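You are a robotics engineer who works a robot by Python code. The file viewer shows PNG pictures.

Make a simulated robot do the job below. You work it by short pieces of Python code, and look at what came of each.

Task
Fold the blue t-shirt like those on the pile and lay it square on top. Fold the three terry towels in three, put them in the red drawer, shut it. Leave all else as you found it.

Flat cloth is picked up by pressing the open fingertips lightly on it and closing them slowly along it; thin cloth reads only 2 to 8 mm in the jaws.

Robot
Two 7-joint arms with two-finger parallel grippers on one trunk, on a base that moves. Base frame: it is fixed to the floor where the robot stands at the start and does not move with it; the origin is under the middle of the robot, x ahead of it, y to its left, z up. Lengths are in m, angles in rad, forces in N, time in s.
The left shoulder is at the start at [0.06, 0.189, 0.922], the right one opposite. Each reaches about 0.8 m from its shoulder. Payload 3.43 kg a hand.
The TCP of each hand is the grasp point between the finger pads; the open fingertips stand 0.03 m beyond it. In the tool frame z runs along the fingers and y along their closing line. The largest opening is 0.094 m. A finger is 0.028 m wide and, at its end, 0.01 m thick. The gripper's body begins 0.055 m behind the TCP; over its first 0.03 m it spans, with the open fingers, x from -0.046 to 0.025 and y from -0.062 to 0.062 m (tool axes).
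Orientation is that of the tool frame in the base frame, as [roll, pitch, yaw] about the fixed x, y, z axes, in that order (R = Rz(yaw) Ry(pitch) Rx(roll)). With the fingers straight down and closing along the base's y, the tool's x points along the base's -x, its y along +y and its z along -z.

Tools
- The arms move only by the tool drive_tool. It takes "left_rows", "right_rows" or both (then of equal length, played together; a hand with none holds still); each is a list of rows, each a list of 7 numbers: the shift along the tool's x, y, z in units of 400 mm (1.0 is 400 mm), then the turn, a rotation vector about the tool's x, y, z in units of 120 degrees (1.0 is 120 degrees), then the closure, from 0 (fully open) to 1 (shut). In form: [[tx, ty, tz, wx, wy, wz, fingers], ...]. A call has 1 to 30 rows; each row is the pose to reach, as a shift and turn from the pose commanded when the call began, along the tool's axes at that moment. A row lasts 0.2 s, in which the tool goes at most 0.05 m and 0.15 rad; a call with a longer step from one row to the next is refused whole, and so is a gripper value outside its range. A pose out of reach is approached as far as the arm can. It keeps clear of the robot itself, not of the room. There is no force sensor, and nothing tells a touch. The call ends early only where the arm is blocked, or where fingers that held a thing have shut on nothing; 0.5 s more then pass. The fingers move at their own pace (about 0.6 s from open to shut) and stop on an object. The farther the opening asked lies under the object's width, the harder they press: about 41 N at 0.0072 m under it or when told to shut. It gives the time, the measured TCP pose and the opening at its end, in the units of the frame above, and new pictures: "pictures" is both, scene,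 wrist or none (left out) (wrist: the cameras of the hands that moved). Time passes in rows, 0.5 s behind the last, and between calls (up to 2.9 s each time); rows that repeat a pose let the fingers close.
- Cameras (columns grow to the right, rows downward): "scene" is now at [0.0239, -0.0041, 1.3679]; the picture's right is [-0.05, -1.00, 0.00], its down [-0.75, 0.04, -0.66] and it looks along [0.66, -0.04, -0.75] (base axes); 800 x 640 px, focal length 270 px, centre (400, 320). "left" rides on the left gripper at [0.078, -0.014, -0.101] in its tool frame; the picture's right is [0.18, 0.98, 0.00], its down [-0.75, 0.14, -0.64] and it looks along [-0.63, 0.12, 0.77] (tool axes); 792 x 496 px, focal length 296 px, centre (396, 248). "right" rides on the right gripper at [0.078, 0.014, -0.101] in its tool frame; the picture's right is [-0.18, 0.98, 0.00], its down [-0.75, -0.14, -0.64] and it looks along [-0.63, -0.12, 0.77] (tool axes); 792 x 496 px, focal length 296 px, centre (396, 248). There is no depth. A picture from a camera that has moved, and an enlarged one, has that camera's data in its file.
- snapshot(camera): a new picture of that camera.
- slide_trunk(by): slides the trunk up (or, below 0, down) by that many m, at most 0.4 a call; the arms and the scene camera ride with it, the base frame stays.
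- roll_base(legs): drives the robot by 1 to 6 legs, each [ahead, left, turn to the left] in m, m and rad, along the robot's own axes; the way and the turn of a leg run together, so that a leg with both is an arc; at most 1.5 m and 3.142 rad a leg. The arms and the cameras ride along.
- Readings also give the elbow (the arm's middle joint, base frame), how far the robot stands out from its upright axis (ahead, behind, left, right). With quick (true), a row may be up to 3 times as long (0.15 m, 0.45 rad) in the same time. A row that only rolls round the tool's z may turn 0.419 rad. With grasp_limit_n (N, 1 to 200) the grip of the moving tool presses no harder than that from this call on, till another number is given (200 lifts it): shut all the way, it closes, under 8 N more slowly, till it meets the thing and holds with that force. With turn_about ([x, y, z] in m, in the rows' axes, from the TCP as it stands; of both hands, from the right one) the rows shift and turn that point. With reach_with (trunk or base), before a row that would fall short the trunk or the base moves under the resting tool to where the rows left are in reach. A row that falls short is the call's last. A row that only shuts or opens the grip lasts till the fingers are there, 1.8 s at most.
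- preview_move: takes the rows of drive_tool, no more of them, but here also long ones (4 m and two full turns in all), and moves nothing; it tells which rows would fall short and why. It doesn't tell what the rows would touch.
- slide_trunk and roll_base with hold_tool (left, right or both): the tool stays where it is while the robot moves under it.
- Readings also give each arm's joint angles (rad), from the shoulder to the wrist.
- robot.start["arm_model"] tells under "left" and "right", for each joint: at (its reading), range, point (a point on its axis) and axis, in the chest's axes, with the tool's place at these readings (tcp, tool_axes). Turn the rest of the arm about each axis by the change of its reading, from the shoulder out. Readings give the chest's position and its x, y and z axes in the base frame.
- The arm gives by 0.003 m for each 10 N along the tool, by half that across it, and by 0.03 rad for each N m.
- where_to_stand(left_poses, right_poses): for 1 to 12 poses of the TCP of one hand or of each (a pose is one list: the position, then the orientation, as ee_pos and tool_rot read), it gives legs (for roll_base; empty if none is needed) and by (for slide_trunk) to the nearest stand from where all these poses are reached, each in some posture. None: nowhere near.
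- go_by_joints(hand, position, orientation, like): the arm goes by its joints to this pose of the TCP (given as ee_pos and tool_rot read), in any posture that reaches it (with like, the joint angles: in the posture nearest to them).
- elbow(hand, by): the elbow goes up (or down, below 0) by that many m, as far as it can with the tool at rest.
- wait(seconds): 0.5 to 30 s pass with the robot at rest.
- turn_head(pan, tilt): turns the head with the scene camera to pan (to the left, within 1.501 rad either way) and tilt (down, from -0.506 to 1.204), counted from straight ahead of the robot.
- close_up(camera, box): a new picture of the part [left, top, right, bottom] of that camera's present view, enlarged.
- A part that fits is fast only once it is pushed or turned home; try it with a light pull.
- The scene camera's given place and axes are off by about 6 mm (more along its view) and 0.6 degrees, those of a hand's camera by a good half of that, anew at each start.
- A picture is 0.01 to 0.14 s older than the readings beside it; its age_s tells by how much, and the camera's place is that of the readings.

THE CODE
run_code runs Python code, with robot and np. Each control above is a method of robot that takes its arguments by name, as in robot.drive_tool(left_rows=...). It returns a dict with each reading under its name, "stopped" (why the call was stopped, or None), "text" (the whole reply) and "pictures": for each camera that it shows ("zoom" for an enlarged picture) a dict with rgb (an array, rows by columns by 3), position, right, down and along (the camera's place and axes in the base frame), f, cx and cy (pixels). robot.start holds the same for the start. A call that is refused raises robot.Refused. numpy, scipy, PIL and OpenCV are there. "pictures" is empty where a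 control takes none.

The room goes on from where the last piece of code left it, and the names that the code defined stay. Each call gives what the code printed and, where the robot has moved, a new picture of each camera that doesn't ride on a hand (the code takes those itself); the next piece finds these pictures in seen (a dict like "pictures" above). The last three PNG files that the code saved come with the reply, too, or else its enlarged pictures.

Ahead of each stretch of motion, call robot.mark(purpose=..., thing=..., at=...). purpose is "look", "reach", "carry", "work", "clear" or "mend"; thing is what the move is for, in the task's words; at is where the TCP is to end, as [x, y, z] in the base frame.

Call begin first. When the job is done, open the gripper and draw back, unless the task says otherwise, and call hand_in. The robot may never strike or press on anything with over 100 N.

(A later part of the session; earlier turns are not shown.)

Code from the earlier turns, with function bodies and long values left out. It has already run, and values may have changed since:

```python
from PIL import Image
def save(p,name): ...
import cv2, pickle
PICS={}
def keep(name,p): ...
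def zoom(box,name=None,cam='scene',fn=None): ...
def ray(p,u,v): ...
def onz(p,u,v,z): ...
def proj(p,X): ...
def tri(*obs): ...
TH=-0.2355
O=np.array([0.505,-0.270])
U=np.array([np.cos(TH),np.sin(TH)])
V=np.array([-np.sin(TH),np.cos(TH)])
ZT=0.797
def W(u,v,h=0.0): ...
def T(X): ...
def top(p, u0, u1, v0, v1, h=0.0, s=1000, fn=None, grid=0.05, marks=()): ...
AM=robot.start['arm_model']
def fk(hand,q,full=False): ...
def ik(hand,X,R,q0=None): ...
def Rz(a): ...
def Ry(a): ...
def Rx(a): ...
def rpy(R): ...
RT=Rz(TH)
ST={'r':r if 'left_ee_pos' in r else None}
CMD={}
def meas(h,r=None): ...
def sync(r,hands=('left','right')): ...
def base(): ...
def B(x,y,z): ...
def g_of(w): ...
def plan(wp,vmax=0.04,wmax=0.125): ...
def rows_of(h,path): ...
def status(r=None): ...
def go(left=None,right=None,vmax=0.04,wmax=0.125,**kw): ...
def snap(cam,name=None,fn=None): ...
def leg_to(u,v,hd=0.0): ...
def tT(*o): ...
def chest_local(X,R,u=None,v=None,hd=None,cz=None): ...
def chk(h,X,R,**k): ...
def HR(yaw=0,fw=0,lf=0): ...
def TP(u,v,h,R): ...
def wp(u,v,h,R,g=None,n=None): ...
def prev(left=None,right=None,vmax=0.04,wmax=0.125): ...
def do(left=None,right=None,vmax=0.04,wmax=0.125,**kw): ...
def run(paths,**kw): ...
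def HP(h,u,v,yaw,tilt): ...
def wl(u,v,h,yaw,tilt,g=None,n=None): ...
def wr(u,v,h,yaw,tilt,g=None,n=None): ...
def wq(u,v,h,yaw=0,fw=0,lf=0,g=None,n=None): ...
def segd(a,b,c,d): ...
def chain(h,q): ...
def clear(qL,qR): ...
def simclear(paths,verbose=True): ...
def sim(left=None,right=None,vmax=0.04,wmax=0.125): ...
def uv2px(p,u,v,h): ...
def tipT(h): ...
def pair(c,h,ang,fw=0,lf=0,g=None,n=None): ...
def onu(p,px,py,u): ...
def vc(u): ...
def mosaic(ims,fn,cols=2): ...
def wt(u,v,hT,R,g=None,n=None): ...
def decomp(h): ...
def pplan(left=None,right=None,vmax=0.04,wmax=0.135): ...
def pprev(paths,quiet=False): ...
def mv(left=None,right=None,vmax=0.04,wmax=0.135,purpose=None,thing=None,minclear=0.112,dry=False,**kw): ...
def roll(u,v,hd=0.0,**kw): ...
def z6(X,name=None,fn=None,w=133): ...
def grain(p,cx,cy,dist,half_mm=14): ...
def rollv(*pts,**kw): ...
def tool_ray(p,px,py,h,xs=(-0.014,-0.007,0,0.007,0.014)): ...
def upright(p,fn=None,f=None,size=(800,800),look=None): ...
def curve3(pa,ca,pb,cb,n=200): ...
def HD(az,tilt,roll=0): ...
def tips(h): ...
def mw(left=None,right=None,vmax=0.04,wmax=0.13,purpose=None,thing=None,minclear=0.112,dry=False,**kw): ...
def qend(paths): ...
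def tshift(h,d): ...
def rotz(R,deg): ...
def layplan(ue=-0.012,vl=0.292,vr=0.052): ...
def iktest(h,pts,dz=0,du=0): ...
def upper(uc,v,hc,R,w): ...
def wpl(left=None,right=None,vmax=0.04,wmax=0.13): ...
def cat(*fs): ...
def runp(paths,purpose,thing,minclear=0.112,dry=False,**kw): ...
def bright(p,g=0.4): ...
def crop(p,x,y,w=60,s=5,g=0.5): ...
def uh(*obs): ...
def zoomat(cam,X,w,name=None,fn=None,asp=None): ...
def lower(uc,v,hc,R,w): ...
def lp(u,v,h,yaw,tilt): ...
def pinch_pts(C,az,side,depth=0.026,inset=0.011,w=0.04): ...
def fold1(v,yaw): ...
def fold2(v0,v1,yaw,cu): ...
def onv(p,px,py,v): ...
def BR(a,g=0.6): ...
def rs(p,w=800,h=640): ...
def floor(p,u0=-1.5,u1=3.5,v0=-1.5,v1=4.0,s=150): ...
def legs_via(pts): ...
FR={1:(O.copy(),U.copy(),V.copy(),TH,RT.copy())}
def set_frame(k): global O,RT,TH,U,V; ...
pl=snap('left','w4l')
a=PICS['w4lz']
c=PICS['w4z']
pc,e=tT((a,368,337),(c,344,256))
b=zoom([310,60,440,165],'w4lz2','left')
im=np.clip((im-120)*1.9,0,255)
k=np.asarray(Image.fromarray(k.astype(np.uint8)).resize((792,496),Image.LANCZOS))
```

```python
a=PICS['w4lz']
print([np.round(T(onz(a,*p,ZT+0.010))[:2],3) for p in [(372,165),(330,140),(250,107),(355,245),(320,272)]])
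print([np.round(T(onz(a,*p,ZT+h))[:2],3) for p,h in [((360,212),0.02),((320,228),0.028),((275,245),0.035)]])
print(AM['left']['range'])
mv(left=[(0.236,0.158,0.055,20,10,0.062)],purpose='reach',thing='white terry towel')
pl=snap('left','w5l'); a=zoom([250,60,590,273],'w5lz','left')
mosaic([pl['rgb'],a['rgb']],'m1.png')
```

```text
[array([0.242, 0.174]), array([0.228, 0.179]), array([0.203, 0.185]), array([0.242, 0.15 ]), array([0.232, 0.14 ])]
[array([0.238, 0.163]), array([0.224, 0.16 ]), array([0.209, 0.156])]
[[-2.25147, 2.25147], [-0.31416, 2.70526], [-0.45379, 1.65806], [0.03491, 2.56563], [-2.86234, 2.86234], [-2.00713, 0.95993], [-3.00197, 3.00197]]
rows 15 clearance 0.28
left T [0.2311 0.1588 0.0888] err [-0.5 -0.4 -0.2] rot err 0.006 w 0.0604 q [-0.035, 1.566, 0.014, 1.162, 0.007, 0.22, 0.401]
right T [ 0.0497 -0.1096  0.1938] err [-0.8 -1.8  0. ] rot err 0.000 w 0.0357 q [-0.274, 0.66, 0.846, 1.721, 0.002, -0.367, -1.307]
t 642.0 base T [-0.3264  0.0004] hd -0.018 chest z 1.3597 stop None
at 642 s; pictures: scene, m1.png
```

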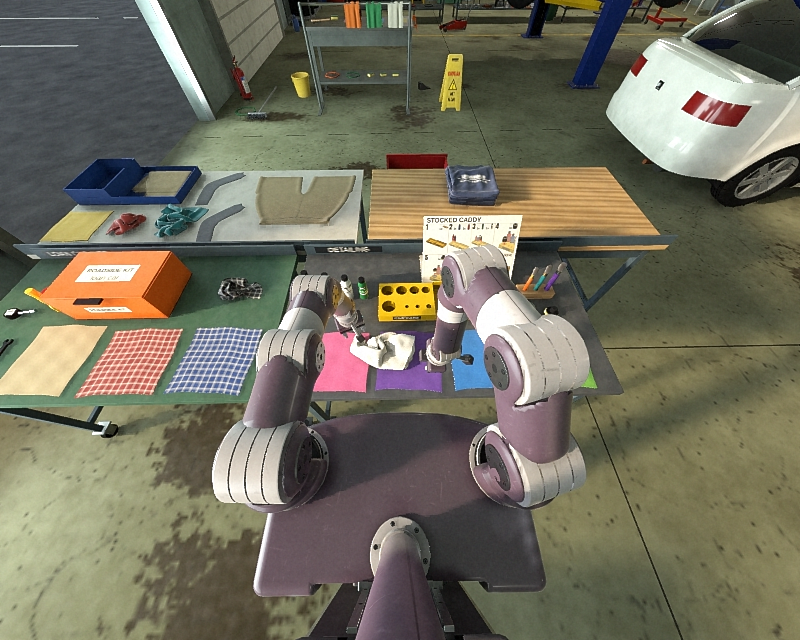

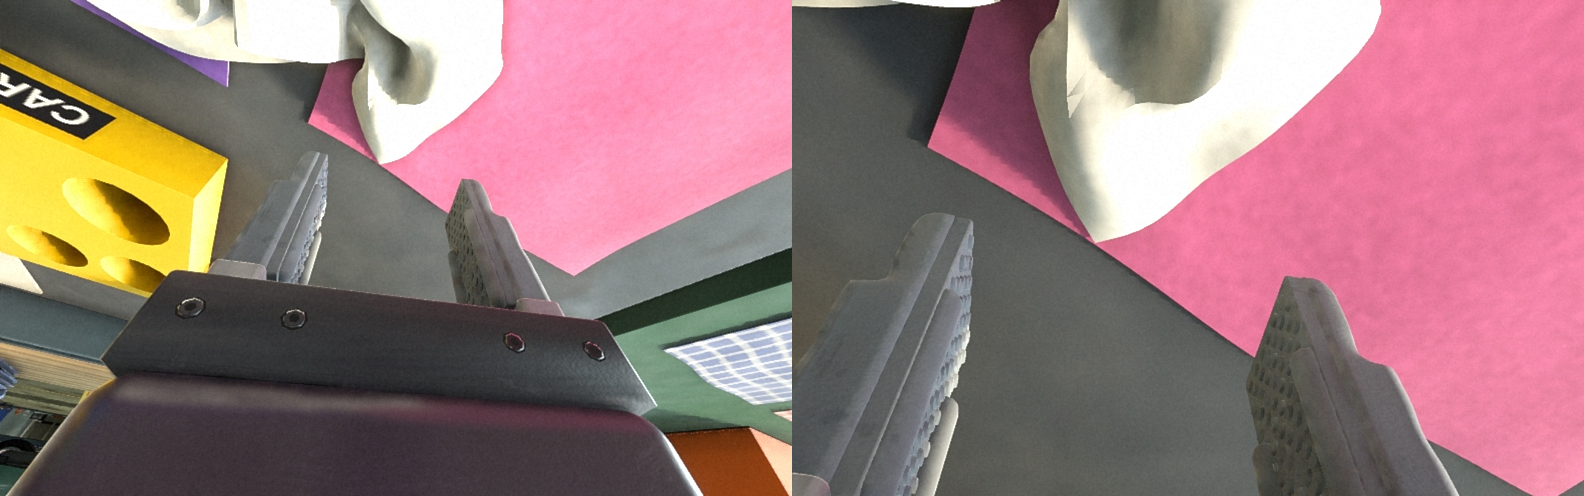

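```python
a=PICS['w4lz']; b=PICS['w5lz']
print('tip',tT((a,400,200),(b,304,241)))
print('pink corner',tT((a,368,337),(b,136,146)))
print('ridge',tT((a,275,283),(b,279,105)), tT((a,265,244),(b,355,104)))
print(tips('left'))
```

```text
tip (array([ 0.2676,  0.1565, -0.0176]), [0.0024, 0.0024])
pink corner (array([ 0.2701,  0.0994, -0.0229]), [0.003, 0.003])
ridge (array([0.2223, 0.1299, 0.0031]), [0.0041, 0.0041]) (array([0.2146, 0.1446, 0.0035]), [0.0012, 0.0012])
[0.236  0.158  0.0595]
at 642 s; pictures: none, as the robot has not moved
```

```python
c=zoomat('scene',W(0.2,0.08,0.03),110,'w5z','w5z.png'); pr=snap('right','w5r')
a=PICS['w4l']; b=PICS['w5l']; s=PICS['w4z']; l1=PICS['w1l']
print(T(np.array(a['position'])),T(np.array(b['position'])),T(np.array(s['position'])),T(np.array(l1['position'])))
obs={'pink':dict(a=(a,408.3,164.7),b=(b,308.5,122.7),s=(s,344,256),l=(l1,572.6,44.5)),
     'purple':dict(a=(a,402.5,208.5),b=(b,229,85),s=(s,426,246),l=(l1,549,97))}
import itertools
for k,o in obs.items():
    for i,j in itertools.combinations(o,2):
        x,e=tT(o[i],o[j]); print(k,i,j,np.round(x,4),e)
    print(k,'all',tT(*o.values()))
mosaic([l1['rgb'],a['rgb'],b['rgb'],pr['rgb']],'m1.png')
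```

```text
[0.1633 0.2271 0.2305] [0.1468 0.1195 0.177 ] [-0.3086 -0.0019  0.9979] [0.0079 0.1514 0.2799]
pink a b [ 0.2705  0.0994 -0.0232] [0.0029, 0.0029]
pink a s [0.2557 0.1169 0.0094] [0.0013, 0.0013]
pink a l [0.2547 0.117  0.0061] [0.0013, 0.0013]
pink b s [0.219  0.1085 0.0692] [0.0035, 0.0035]
pink b l [0.2585 0.1089 0.0006] [0.0083, 0.0083]
pink s l [ 0.2643  0.1174 -0.0047] [0.0012, 0.0012]
pink all (array([0.2571, 0.1125, 0.004 ]), [0.0021, 0.0116, 0.0053, 0.0052])
purple a b [ 0.2766  0.0452 -0.0255] [0.003, 0.003]
purple a s [0.2618 0.0697 0.0073] [0.002, 0.002]
purple a l [0.2594 0.071  0.0057] [0.0013, 0.0013]
purple b s [0.2427 0.0666 0.0372] [0.0036, 0.0036]
purple b l [0.2333 0.0745 0.0386] [0.0072, 0.0072]
purple s l [ 0.2702  0.0694 -0.0058] [0.0016, 0.0016]
purple all (array([0.2597, 0.0667, 0.0074]), [0.0034, 0.011, 0.0046, 0.0056])
at 642 s; pictures: w5z.png, m1.png
```

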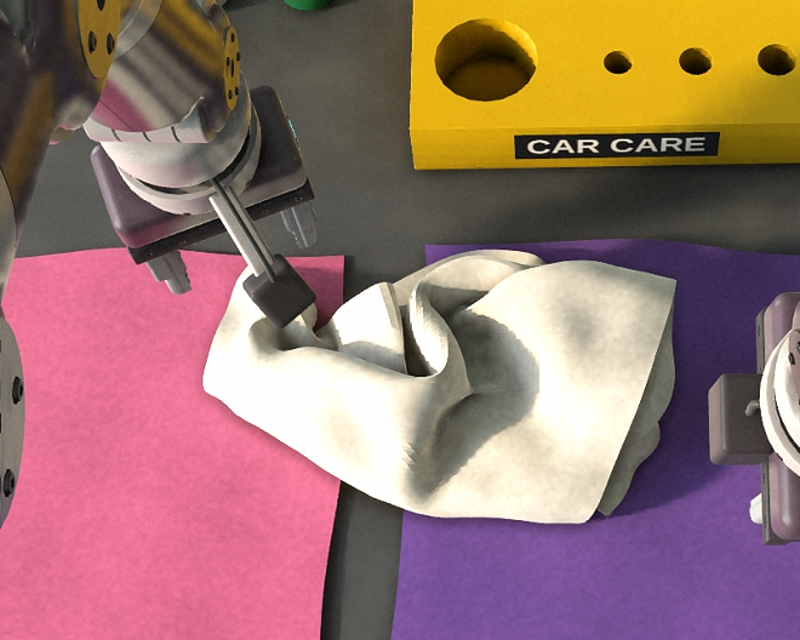

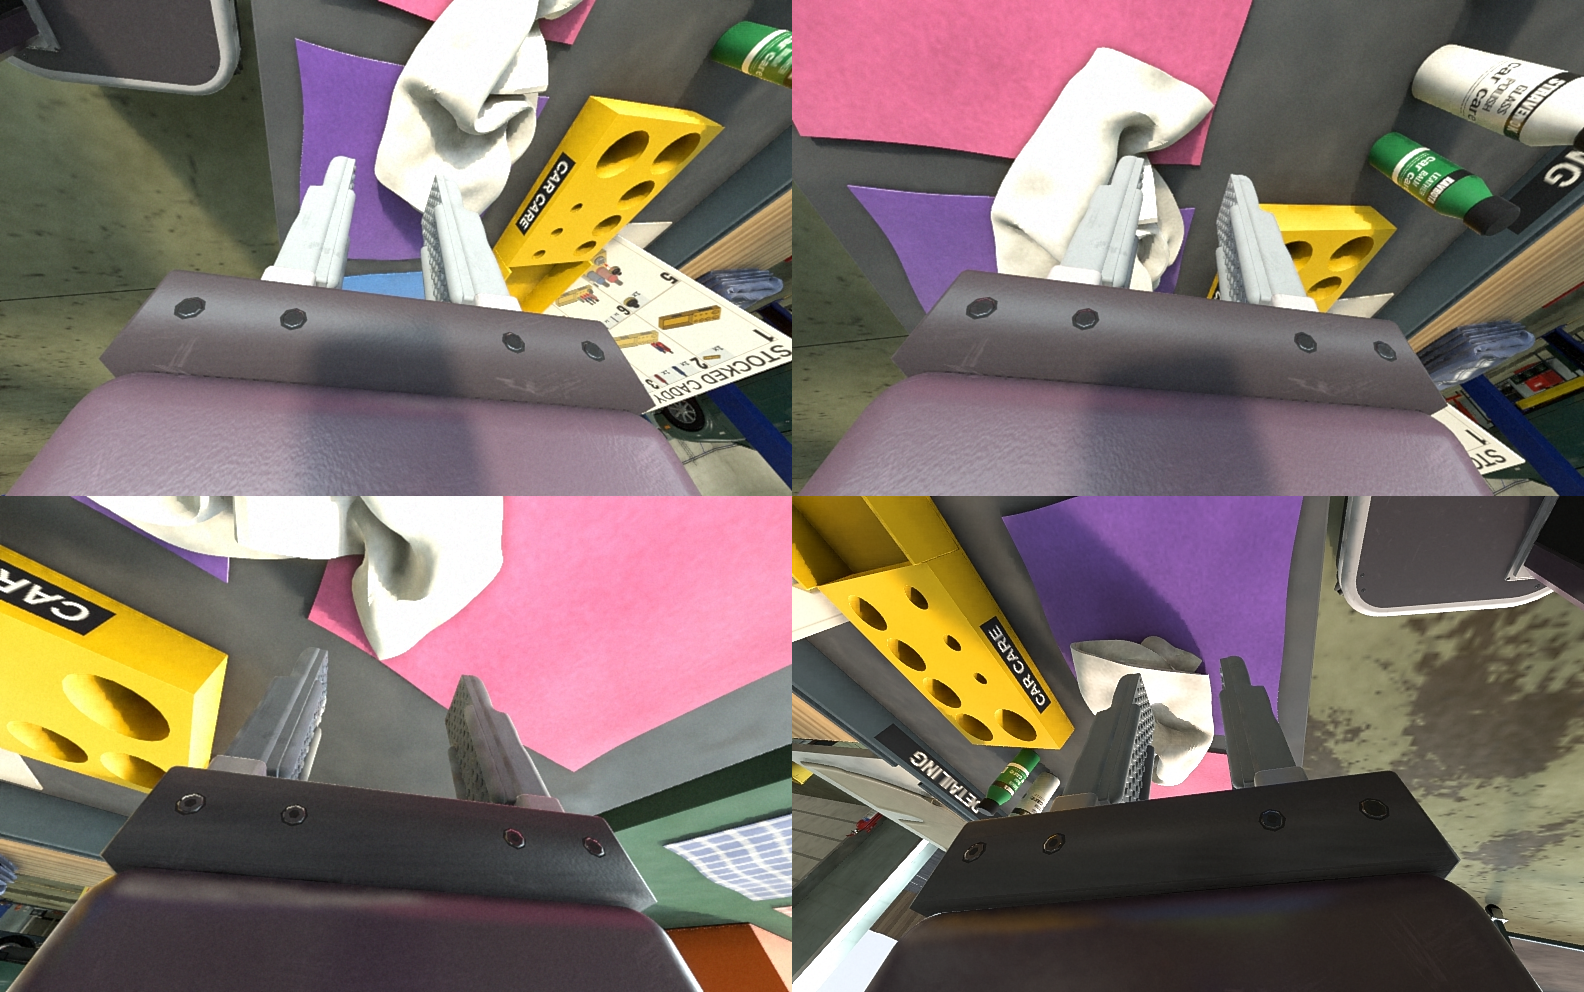

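```python
b=PICS['w5lz']; X,R=meas('left',ST['r']); w=ST['r']['left_width']
im=np.asarray(b['rgb']).astype(np.uint8).copy()
for sy in (-1,1):
    for x in (-0.014,0,0.014):
        c=proj(b,X+R@np.array([x,sy*w/2,0.03])); cv2.circle(im,(int(c[0]),int(c[1])),3,(0,255,0),-1)
        c=proj(b,X+R@np.array([x,sy*w/2,0.03])+np.array([0,0,-0.048])); cv2.circle(im,(int(c[0]),int(c[1])),3,(0,0,255),-1)
Image.fromarray(im).save('m1.png')
print(T(onz(b,304,241,ZT+0.008)))
```

```text
[0.254 0.151 0.008]
at 642 s; pictures: m1.png
```

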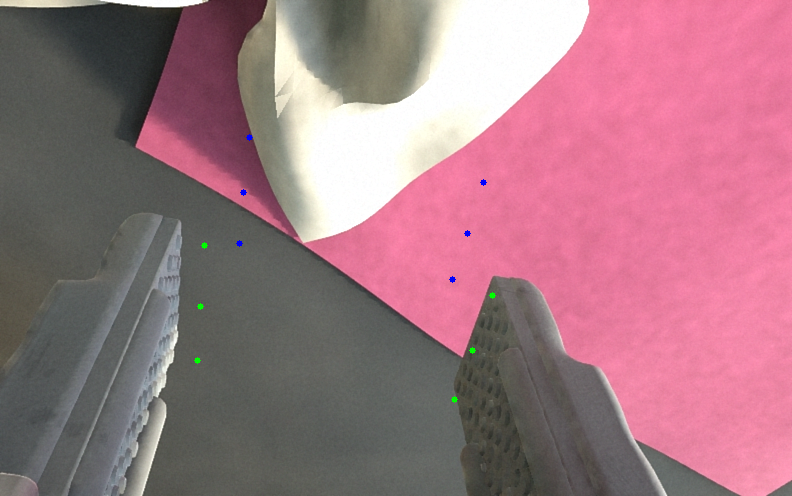

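```python
mv(left=[(0.234,0.150,0.025,20,11,0.062,2),(0.234,0.150,0.008,20,11,0.062,2),(0.234,0.150,0.008,20,11,0,6),(None,None,None,None,None,0,1)],purpose='reach',thing='white terry towel')
a=zoom([250,60,590,273],'w6lz','left'); c=zoomat('scene',W(0.2,0.08,0.03),110,'w6z')
mosaic([rs(a,800,500),rs(c,800,640)[70:570]],'m1.png')
```

```text
rows 11 clearance 0.286
left T [0.2287 0.1511 0.0414] err [-0.5 -0.6 -0.5] rot err 0.005 w 0.0061 q [-0.051, 1.738, -0.005, 0.986, -0.002, 0.229, 0.426]
right T [ 0.0496 -0.1098  0.1938] err [-0.7 -1.7  0. ] rot err 0.000 w 0.0357 q [-0.274, 0.66, 0.846, 1.721, 0.002, -0.367, -1.307]
t 645.9 base T [-0.3264  0.0004] hd -0.018 chest z 1.3597 stop None
at 646 s; pictures: scene, m1.png
```

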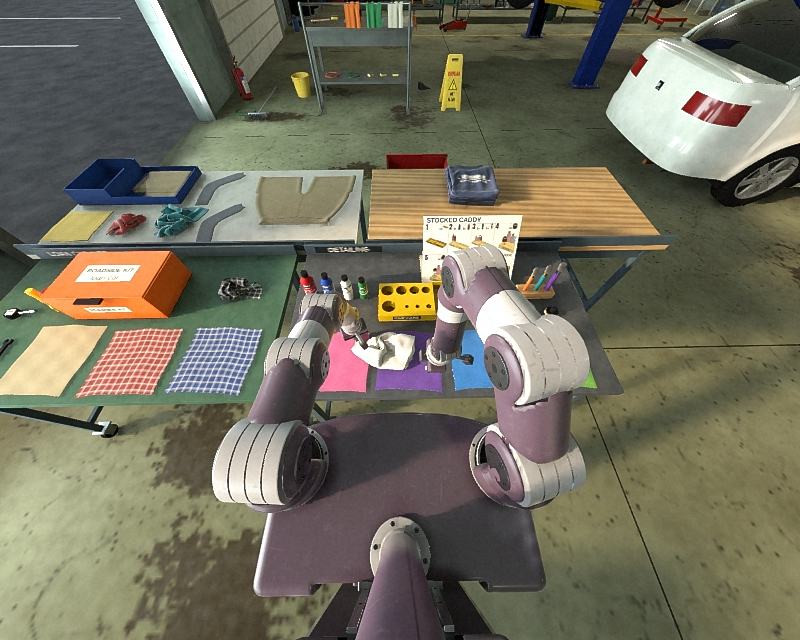

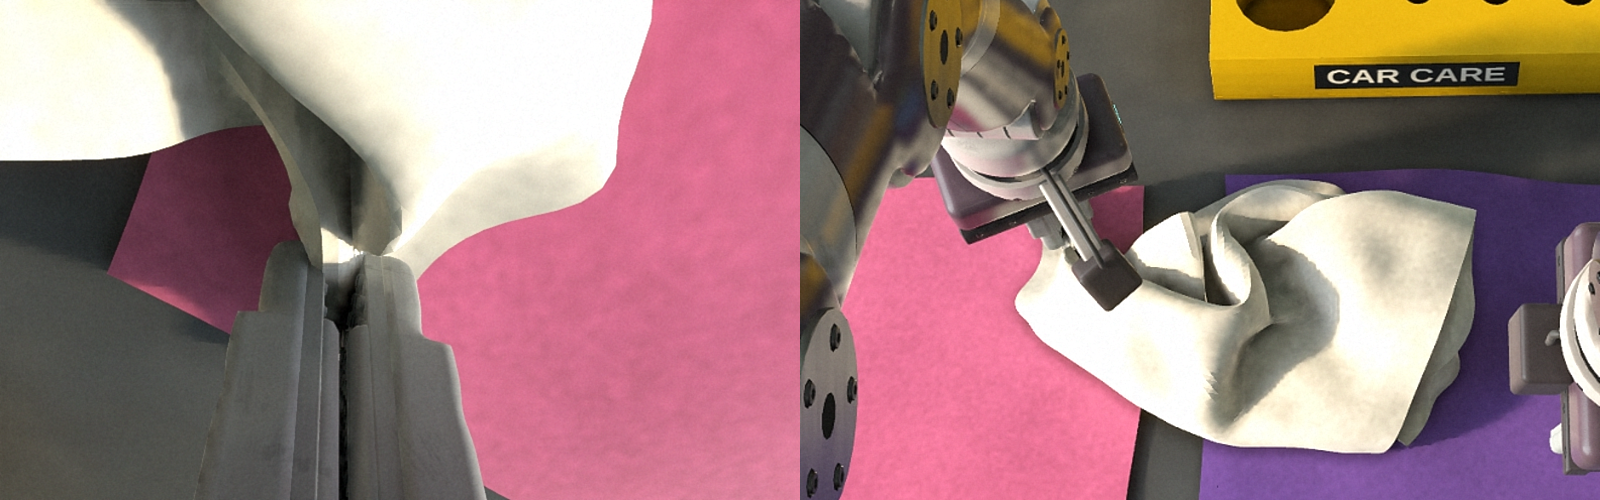

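```python
Lw=[(0.215,0.125,0.07,20,13,0),(0.18,0.085,0.18,20,20,0),(0.16,0.075,0.38,20,36,0),(0.14,0.085,0.59,20,55,0)]
pa=pplan(left=Lw,vmax=0.035); ok=runp(pa,'carry','white terry towel',dry=True); print(ok)
if ok and simclear(pa,False)>0.115:
    runp(pa,'carry','white terry towel')
    pl=snap('left','w7l'); pr=snap('right','w7r')
    mosaic([pl['rgb'],upright(pr)['rgb'][150:646,4:796]],'m1.png')
    c=zoomat('scene',W(0.15,0.08,0.2),260,'w7z','w7z.png')
```

```text
rows 19 clearance 0.226
left [-0.23 -0.06 -0.1   2.46 -0.02 -0.12  0.62]
True
rows 19 clearance 0.226
left T [0.115  0.093  0.6119] err [ 0.7 -2.1  0.2] rot err 0.003 w 0.0057 q [-0.218, -0.171, 0.068, 2.386, -0.098, -0.101, 0.688]
right T [ 0.0496 -0.1098  0.1938] err [-0.7 -1.7  0. ] rot err 0.000 w 0.0357 q [-0.272, 0.661, 0.843, 1.717, 0.0, -0.363, -1.306]
t 650.9 base T [-0.3264  0.0004] hd -0.018 chest z 1.3596 stop None
at 653 s; pictures: scene, m1.png, w7z.png
```

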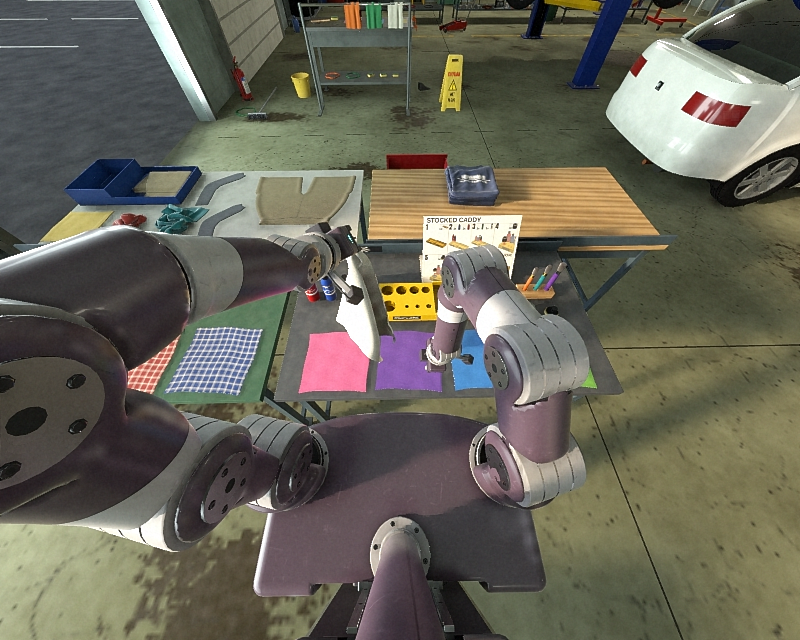

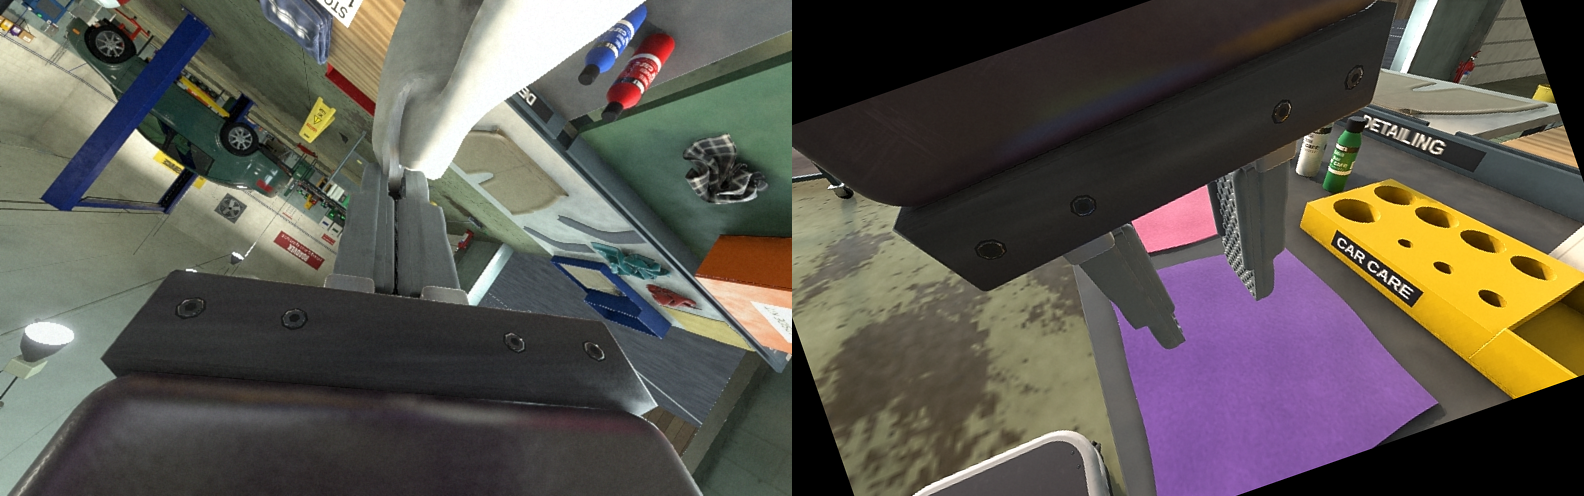

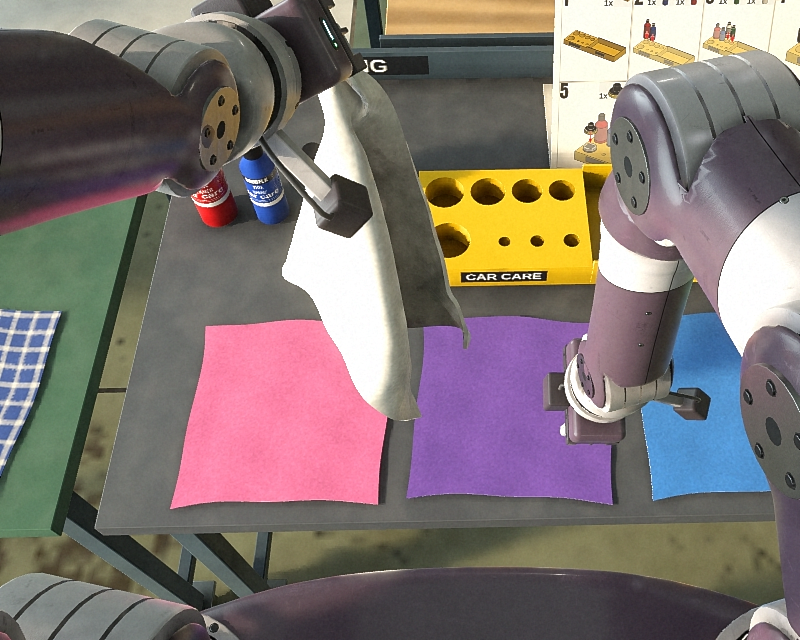

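```python
set_frame(1)
lg=legs_via([(2.12,0.45,np.pi),(2.10,1.1,np.pi),(1.75,1.95,-3*np.pi/4),(0.9,2.30,-np.pi/2)]); print(np.round(lg,2))
robot.mark(purpose='carry',thing='white terry towel',at=[float(x) for x in W(0.1,1.25,0.6)])
r=robot.roll_base(legs=lg); sync(r); status(); print(r.get('cut short'))
if r['stopped'] is None and r['left_width']>0.004:
    lg=legs_via([(0.0,2.28,-np.pi/2),(-0.48,2.08,-np.pi/4),(-0.66,1.6,0),(-0.42,1.17,0)]); print(np.round(lg,2))
    r=robot.roll_base(legs=lg); sync(r); status(); print(r.get('cut short'))
p=snap('scene','x0')
```

```text
[[-0.23 -0.33  0.02]
 [ 0.02 -0.65  0.  ]
 [-0.   -0.94  0.79]
 [ 0.   -0.94  0.79]]
left T [1.021  1.8946 0.6115] err [0. 0. 0.] rot err 0.000 w 0.0057 q [-0.225, -0.173, 0.075, 2.386, -0.056, -0.108, 0.653]
right T [0.8196 1.9615 0.194 ] err [0. 0. 0.] rot err 0.000 w 0.0357 q [-0.272, 0.661, 0.843, 1.717, 0.0, -0.363, -1.306]
t 668.0 base T [0.9272 2.3344] hd -1.594 chest z 1.3598 stop None
leg 3, 4
[[ 0.06 -0.93  0.02]
 [ 0.   -0.53  0.79]
 [ 0.02 -0.53  0.79]
 [ 0.24 -0.43  0.  ]]
left T [0.0083 1.2537 0.6113] err [0. 0. 0.] rot err 0.000 w 0.0057 q [-0.229, -0.175, 0.077, 2.384, -0.019, -0.108, 0.618]
right T [-0.0551  1.053   0.1935] err [0. 0. 0.] rot err 0.000 w 0.0357 q [-0.272, 0.661, 0.843, 1.717, 0.0, -0.363, -1.306]
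t 681.7 base T [-0.4304  1.1592] hd -0.013 chest z 1.3596 stop None
None
at 682 s; pictures: scene
```

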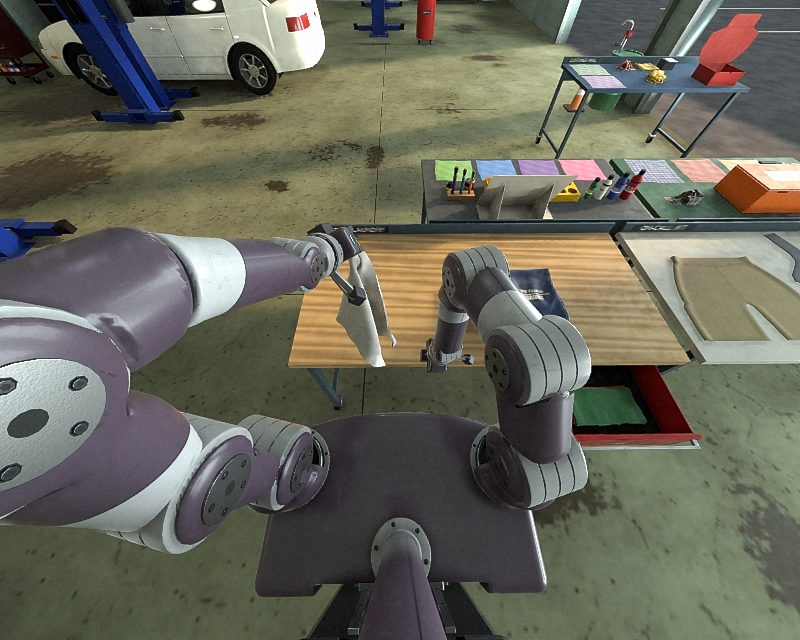

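```python
a=zoom([270,335,330,383],'x0a'); b=zoom([660,335,720,383],'x0b'); c=zoom([300,220,460,380-32+0],'x0c'); 
c=zoom([280,215,480,375],'x0c')
mosaic([a['rgb'],b['rgb']],'m1.png'); save(c,'m2.png')
pl=snap('left','x0l'); pr=snap('right','x0r')
mosaic([pl['rgb'],pr['rgb']],'m3.png')
```

```text
at 686 s; pictures: m1.png, m2.png, m3.png
```

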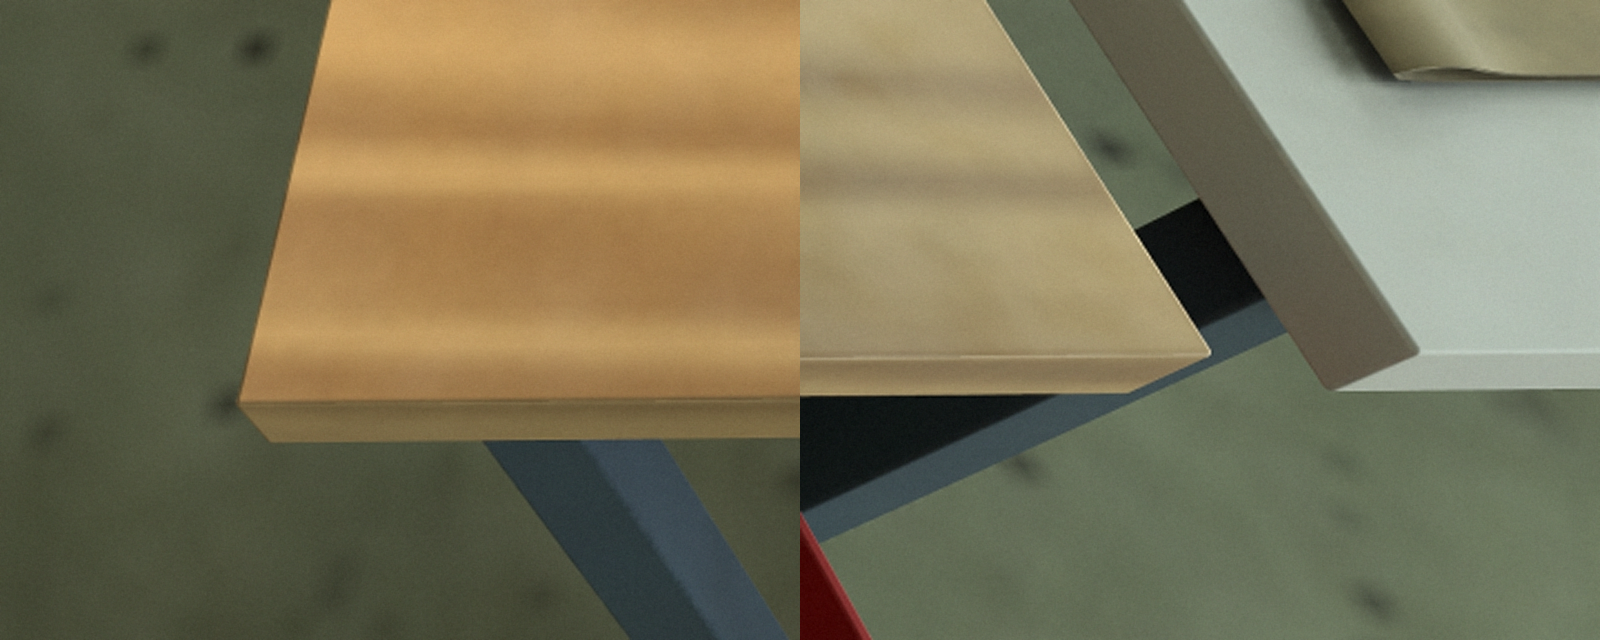

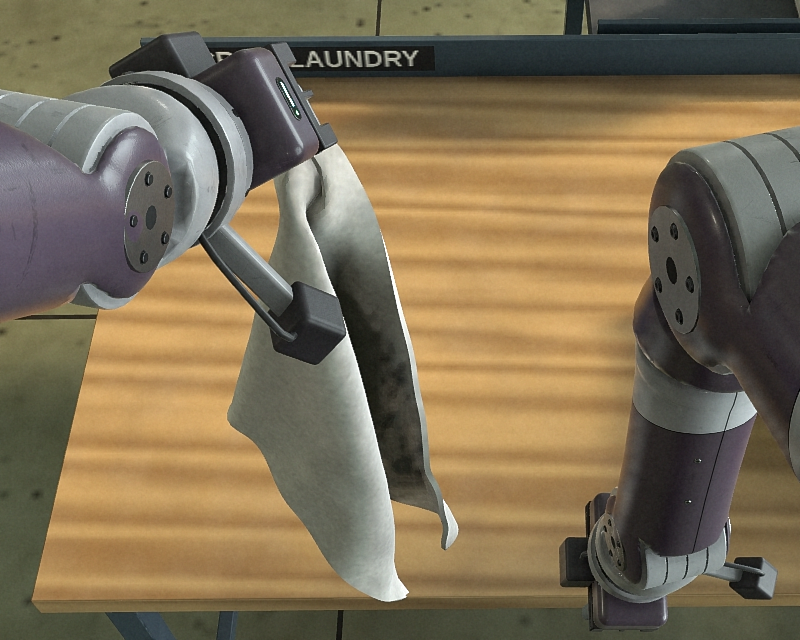

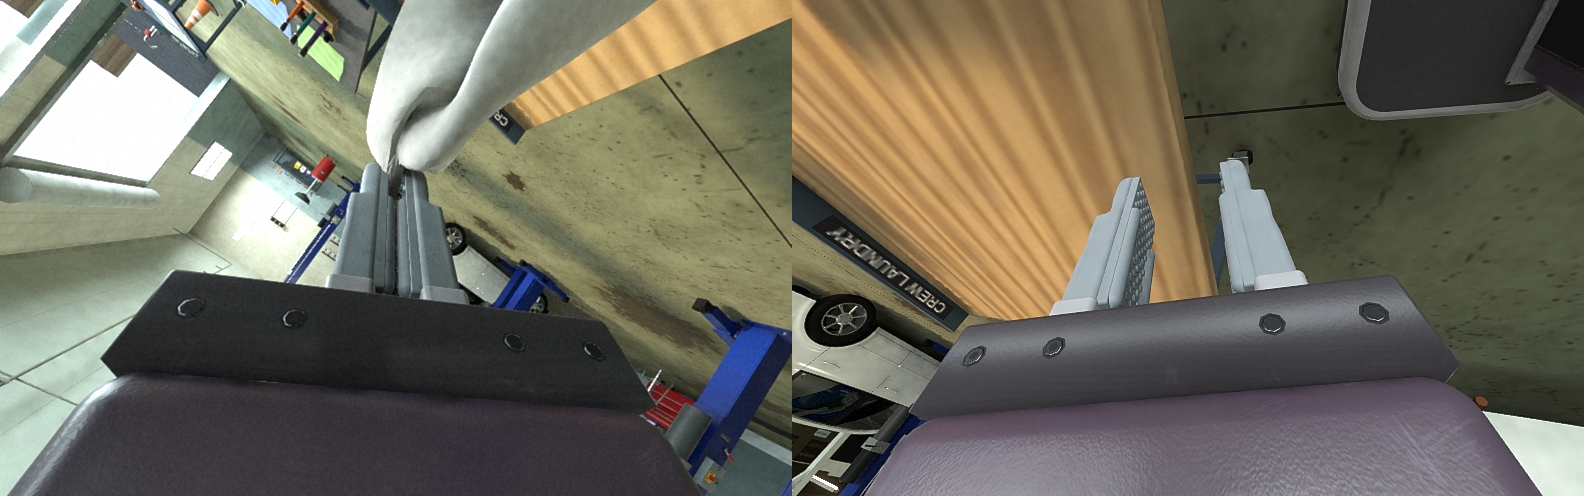

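```python
A_=T(onz(PICS['x0a'],238,402,ZT)); B_=T(onz(PICS['x0b'],411,354,ZT)); print(A_,B_)
print('before', T(onz(PICS['h0'],65,380,ZT)), T(onz(PICS['h2z'],618,553,ZT)), T(onz(PICS['h1z'],590,450,ZT)))
tp=tips('left'); print(tp)
c=PICS['x0c']
for nm,px,L_ in (('B',(228,418),0.26),('D',(445,548),0.435),('C',(408,595),0.50)):
    o,d=ray(c,*px); ts=np.linspace(0.3,1.3,1000); P_=np.array([T(o+d*t/np.linalg.norm(d)) for t in ts]); e=np.abs(np.linalg.norm(P_-tp,axis=1)-L_); e[P_[:,2]>tp[2]-0.1]=9; print(nm,P_[np.argmin(e)])
```

```text
[0.0108 1.5988 0.    ] [ 0.0137 -0.0073  0.    ]
before [0.0008 1.5972 0.    ] [ 0.0028 -0.0039 -0.    ] [ 0.0021 -0.0047  0.    ]
[0.0322 1.2479 0.5941]
B [-0.0011  1.334   0.3507]
D [-0.0155  1.1844  0.1668]
C [-0.0287  1.2192  0.0986]
at 686 s; pictures: none, as the robot has not moved
```

```python
o,u_,v_,th,rt=FR[1]; FR[1]=(o+0.010*u_,u_,v_,th,rt); set_frame(1); print(decomp('left'),decomp('right'))
pl_=pplan(left=[(0.15,1.27,0.575,140,42,0)],wmax=0.125)
pr_=wpl(right=[((0.02,1.04,0.33),HD(62,82,0),0.05)],wmax=0.085)
print(len(pl_['left']),len(pr_['right']))
def pad(*ps):
    d={}; [d.update(p) for p in ps]; n=max(len(x) for x in d.values())
    return {h:list(x)+[x[-1]]*(n-len(x)) for h,x in d.items()}
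pa=pad(pl_,pr_); runp(pa,'reach','white terry towel',dry=True)
```

```text
(array([ 0.0222,  1.2479,  0.5896, 20.6184, 55.0479,  1.    ]), array([ 0.0014, -0.0007,  0.0023])) (array([-0.0571,  1.0552,  0.1602, 89.8879, 16.0442,  0.617 ]), array([0.0021, 0.    , 0.0006]))
17 17
rows 17 clearance 0.256
left [-0.13  0.33 -0.06  1.83  0.    0.32  2.58]
right [ 0.42  1.    0.45  1.71 -1.51 -1.43 -0.02]
at 686 s; pictures: scene
```

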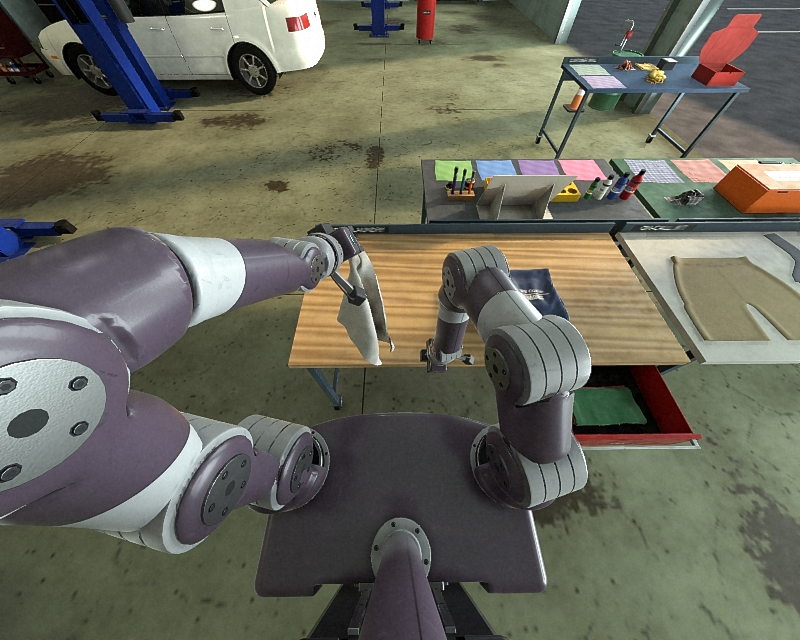

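```python
runp(pa,'reach','white terry towel')
c=zoomat('scene',W(0.12,1.2,0.35),240,'x1z','x1z.png')
pr=snap('right','x1r'); PICS['x1ru']=upright(pr); save(PICS['x1ru'],'x1r.png')
```

```text
rows 17 clearance 0.256
left T [0.1302 1.2735 0.6014] err [ 0.2  0.5 -0.4] rot err 0.004 w 0.0046 q [-0.133, 0.316, -0.066, 1.84, -0.002, 0.318, 2.59]
right T [0.0062 1.014  0.3337] err [ 0.1  0.2 -0.5] rot err 0.004 w 0.0505 q [0.421, 0.974, 0.492, 1.702, -1.508, -1.436, -0.028]
t 690.3 base T [-0.4405  1.1591] hd -0.013 chest z 1.3596 stop None
at 692 s; pictures: scene, x1z.png, x1r.png
```

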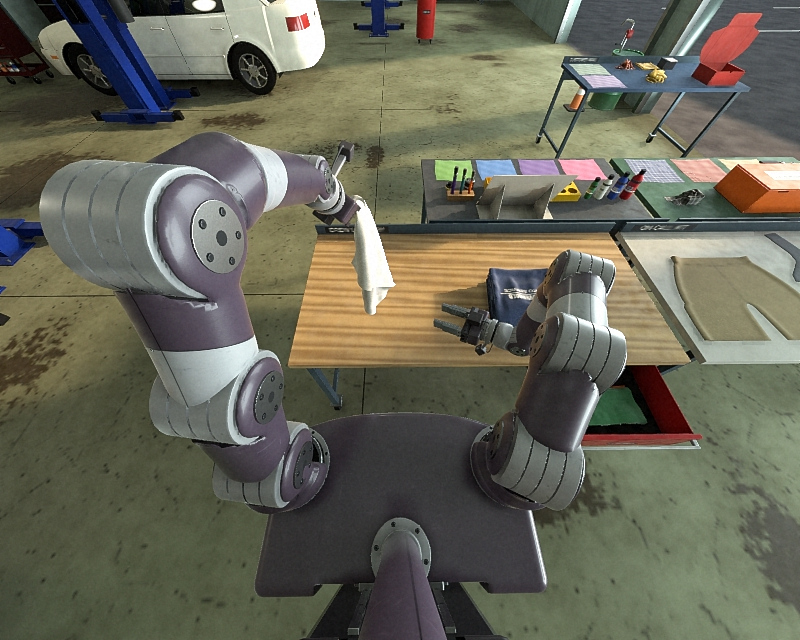

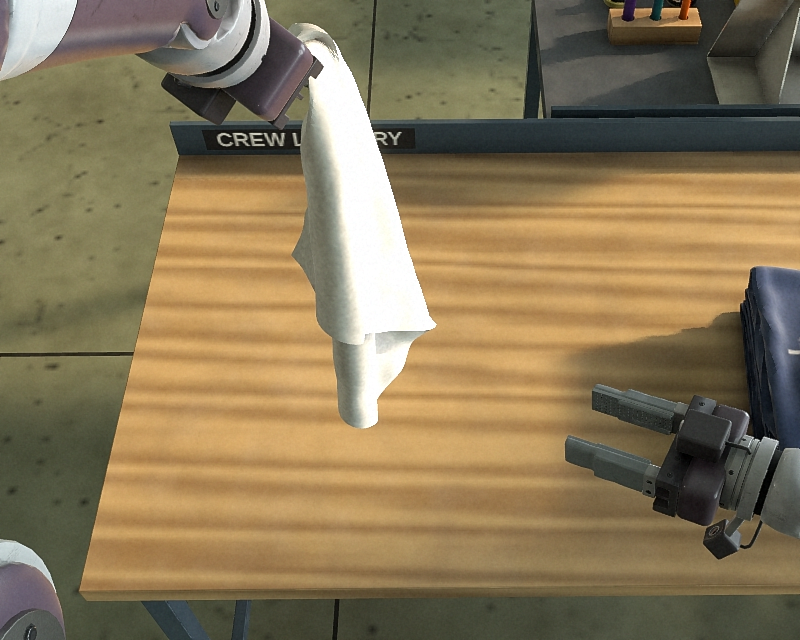

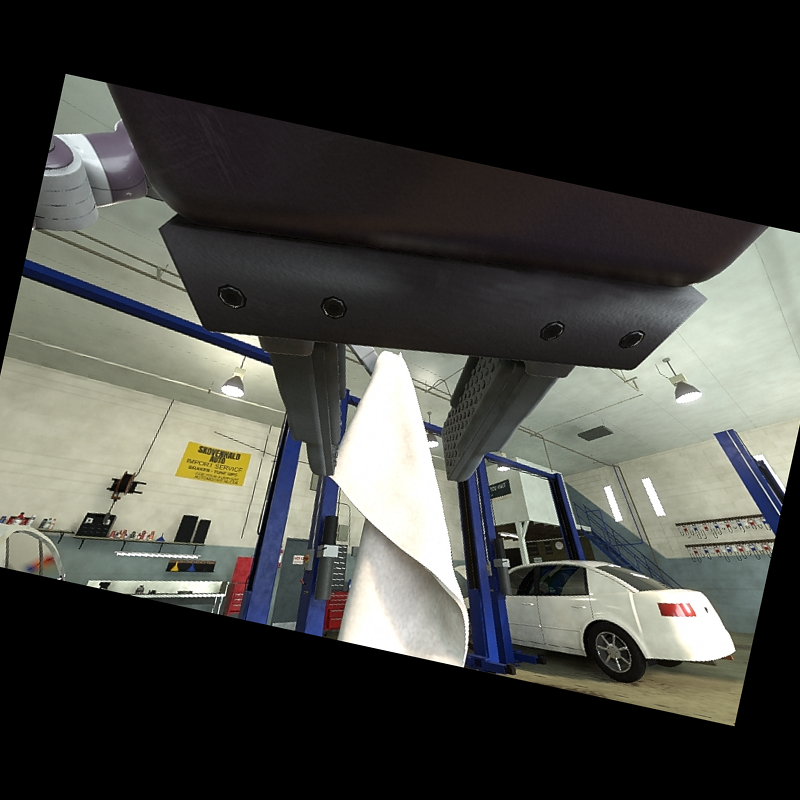

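```python
def hi(p,lo=130):
    im=np.asarray(p['rgb']).astype(float); return np.clip((im-lo)*255/(255-lo),0,255).astype(np.uint8)
c=zoom([335,235,425,307],'x1z2'); 
Image.fromarray(hi(c,100)).save('m1.png')
d=zoom([250,0,570,200],'x1r2','right'); Image.fromarray(hi(d,100)).save('m2.png')
print(tT((PICS['x1ru'],331,477),(PICS['x1z'],360,346)),tT((PICS['x1ru'],331,477),(PICS['x1z'],320,326)),tT((PICS['x1ru'],461,601),(PICS['x1z'],435,325)))
```

```text
(array([0.0728, 1.2357, 0.3709]), [0.0002, 0.0002]) (array([0.0872, 1.2706, 0.3819]), [0.0001, 0.0001]) (array([0.195 , 1.1713, 0.2535]), [0.0008, 0.0008])
at 695 s; pictures: m1.png, m2.png
```

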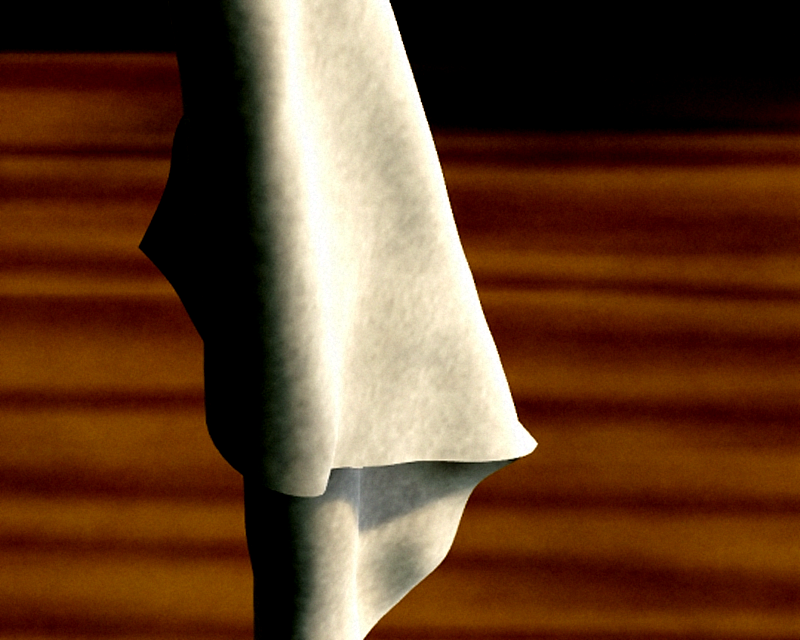

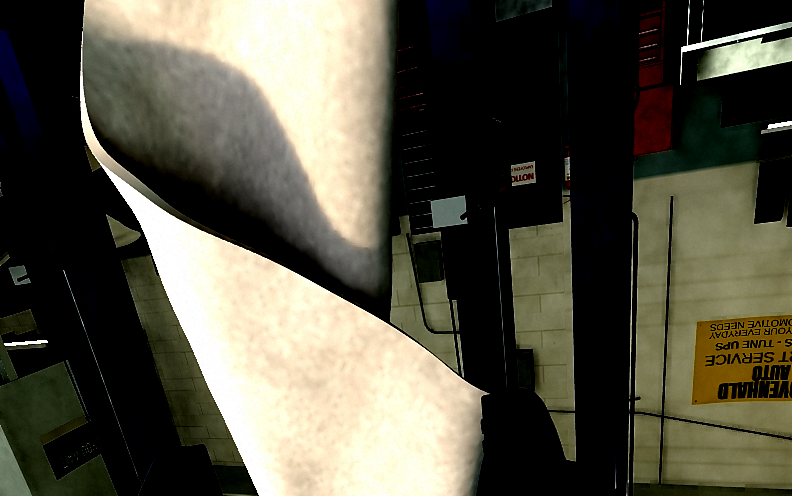

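```python
pl=snap('left','x1l'); 
c=zoom([340,250,400,298],'x1z3'); d=zoom([330,185,400,241],'x1z4')
mosaic([BR(c,0.6),BR(d,0.8)],'m1.png')
Image.fromarray(BR(pl,0.8)).save('m2.png')
tp=tips('left')
def along(p,px,L_):
    o,d=ray(p,*px); ts=np.linspace(0.1,1.3,1200); P_=np.array([T(o+d*t/np.linalg.norm(d)) for t in ts]); e=np.abs(np.linalg.norm(P_-tp,axis=1)-L_); e[P_[:,2]>tp[2]-0.1]=9; return P_[np.argmin(e)]
print(tp,[along(PICS['x1z2'],(140,245),L_) for L_ in (0.23,0.41)])
```

```text
[0.15   1.27   0.5795] [array([0.2031, 1.3118, 0.3595]), array([0.3381, 1.3451, 0.2225])]
at 696 s; pictures: m1.png, m2.png
```

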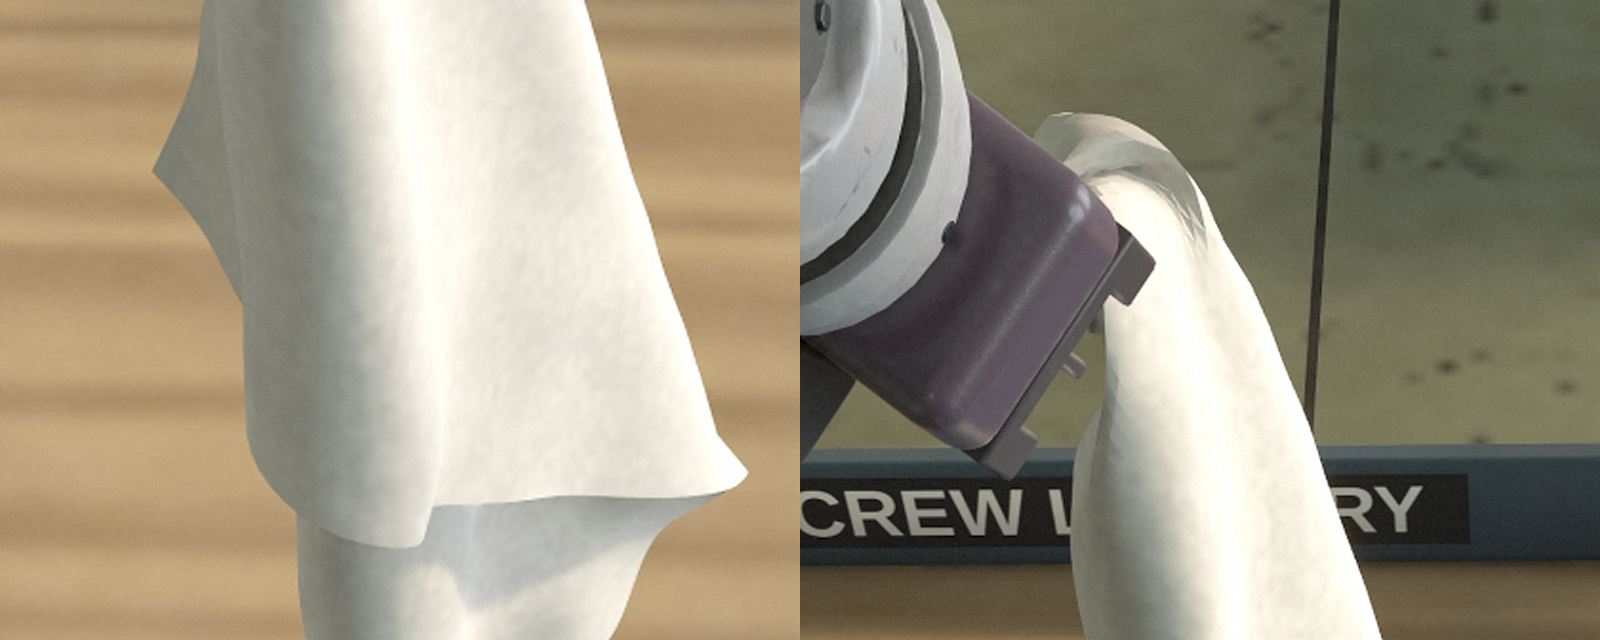

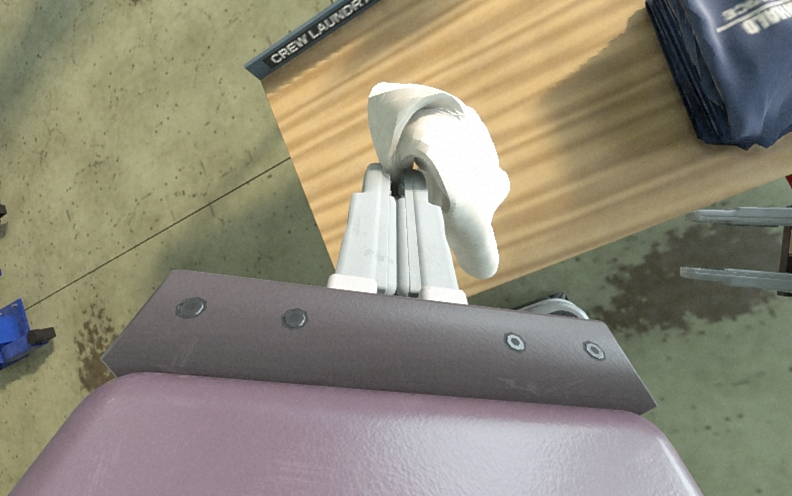

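```python
R0=CMD['left'][1]
for ang in (-90,-105):
    pl_=wpl(left=[((0.135,1.265,0.58),Rz(np.radians(ang/2))@R0,0.0),((0.12,1.25,0.58),Rz(np.radians(ang))@R0,0.0)],wmax=0.11)
    n=len(pl_['left'])
    pr_=wpl(right=[((0.13,1.05,0.37),HD(88,85,0),0.05,n)])
    pa=pad(pl_,pr_); print(runp(pa,'reach','white terry towel',dry=True))
```

```text
16 rows; left hand would fall short: row 10, 11, 12, 13, 14, 15, 16 (row 10: joint 6 at its end (1 is at the shoulder); short by 0.001 m and 0.122 rad; another posture of the arm reaches the last pose; with reach_with the robot looks for a place from which the rows are in reach)
rows 16 clearance 0.311
left [ 0.06  0.58 -0.21  1.69  0.79  0.95  0.53]
right [ 0.28  1.43  0.05  0.9  -1.82 -1.68  0.73]
False
18 rows; left hand would fall short: row 9, 10, 11, 12, 13, 14, 15, 16, 17, 18 (row 9: joint 6 at its end (1 is at the shoulder); short by 0.0 m and 0.07 rad; another posture of the arm reaches the last pose; with reach_with the robot looks for a place from which the rows are in reach)
rows 18 clearance 0.301
left [ 0.04  0.6  -0.21  1.67  0.72  0.95  0.37]
right [ 0.28  1.43  0.05  0.9  -1.82 -1.68  0.73]
False
at 696 s; pictures: scene
```

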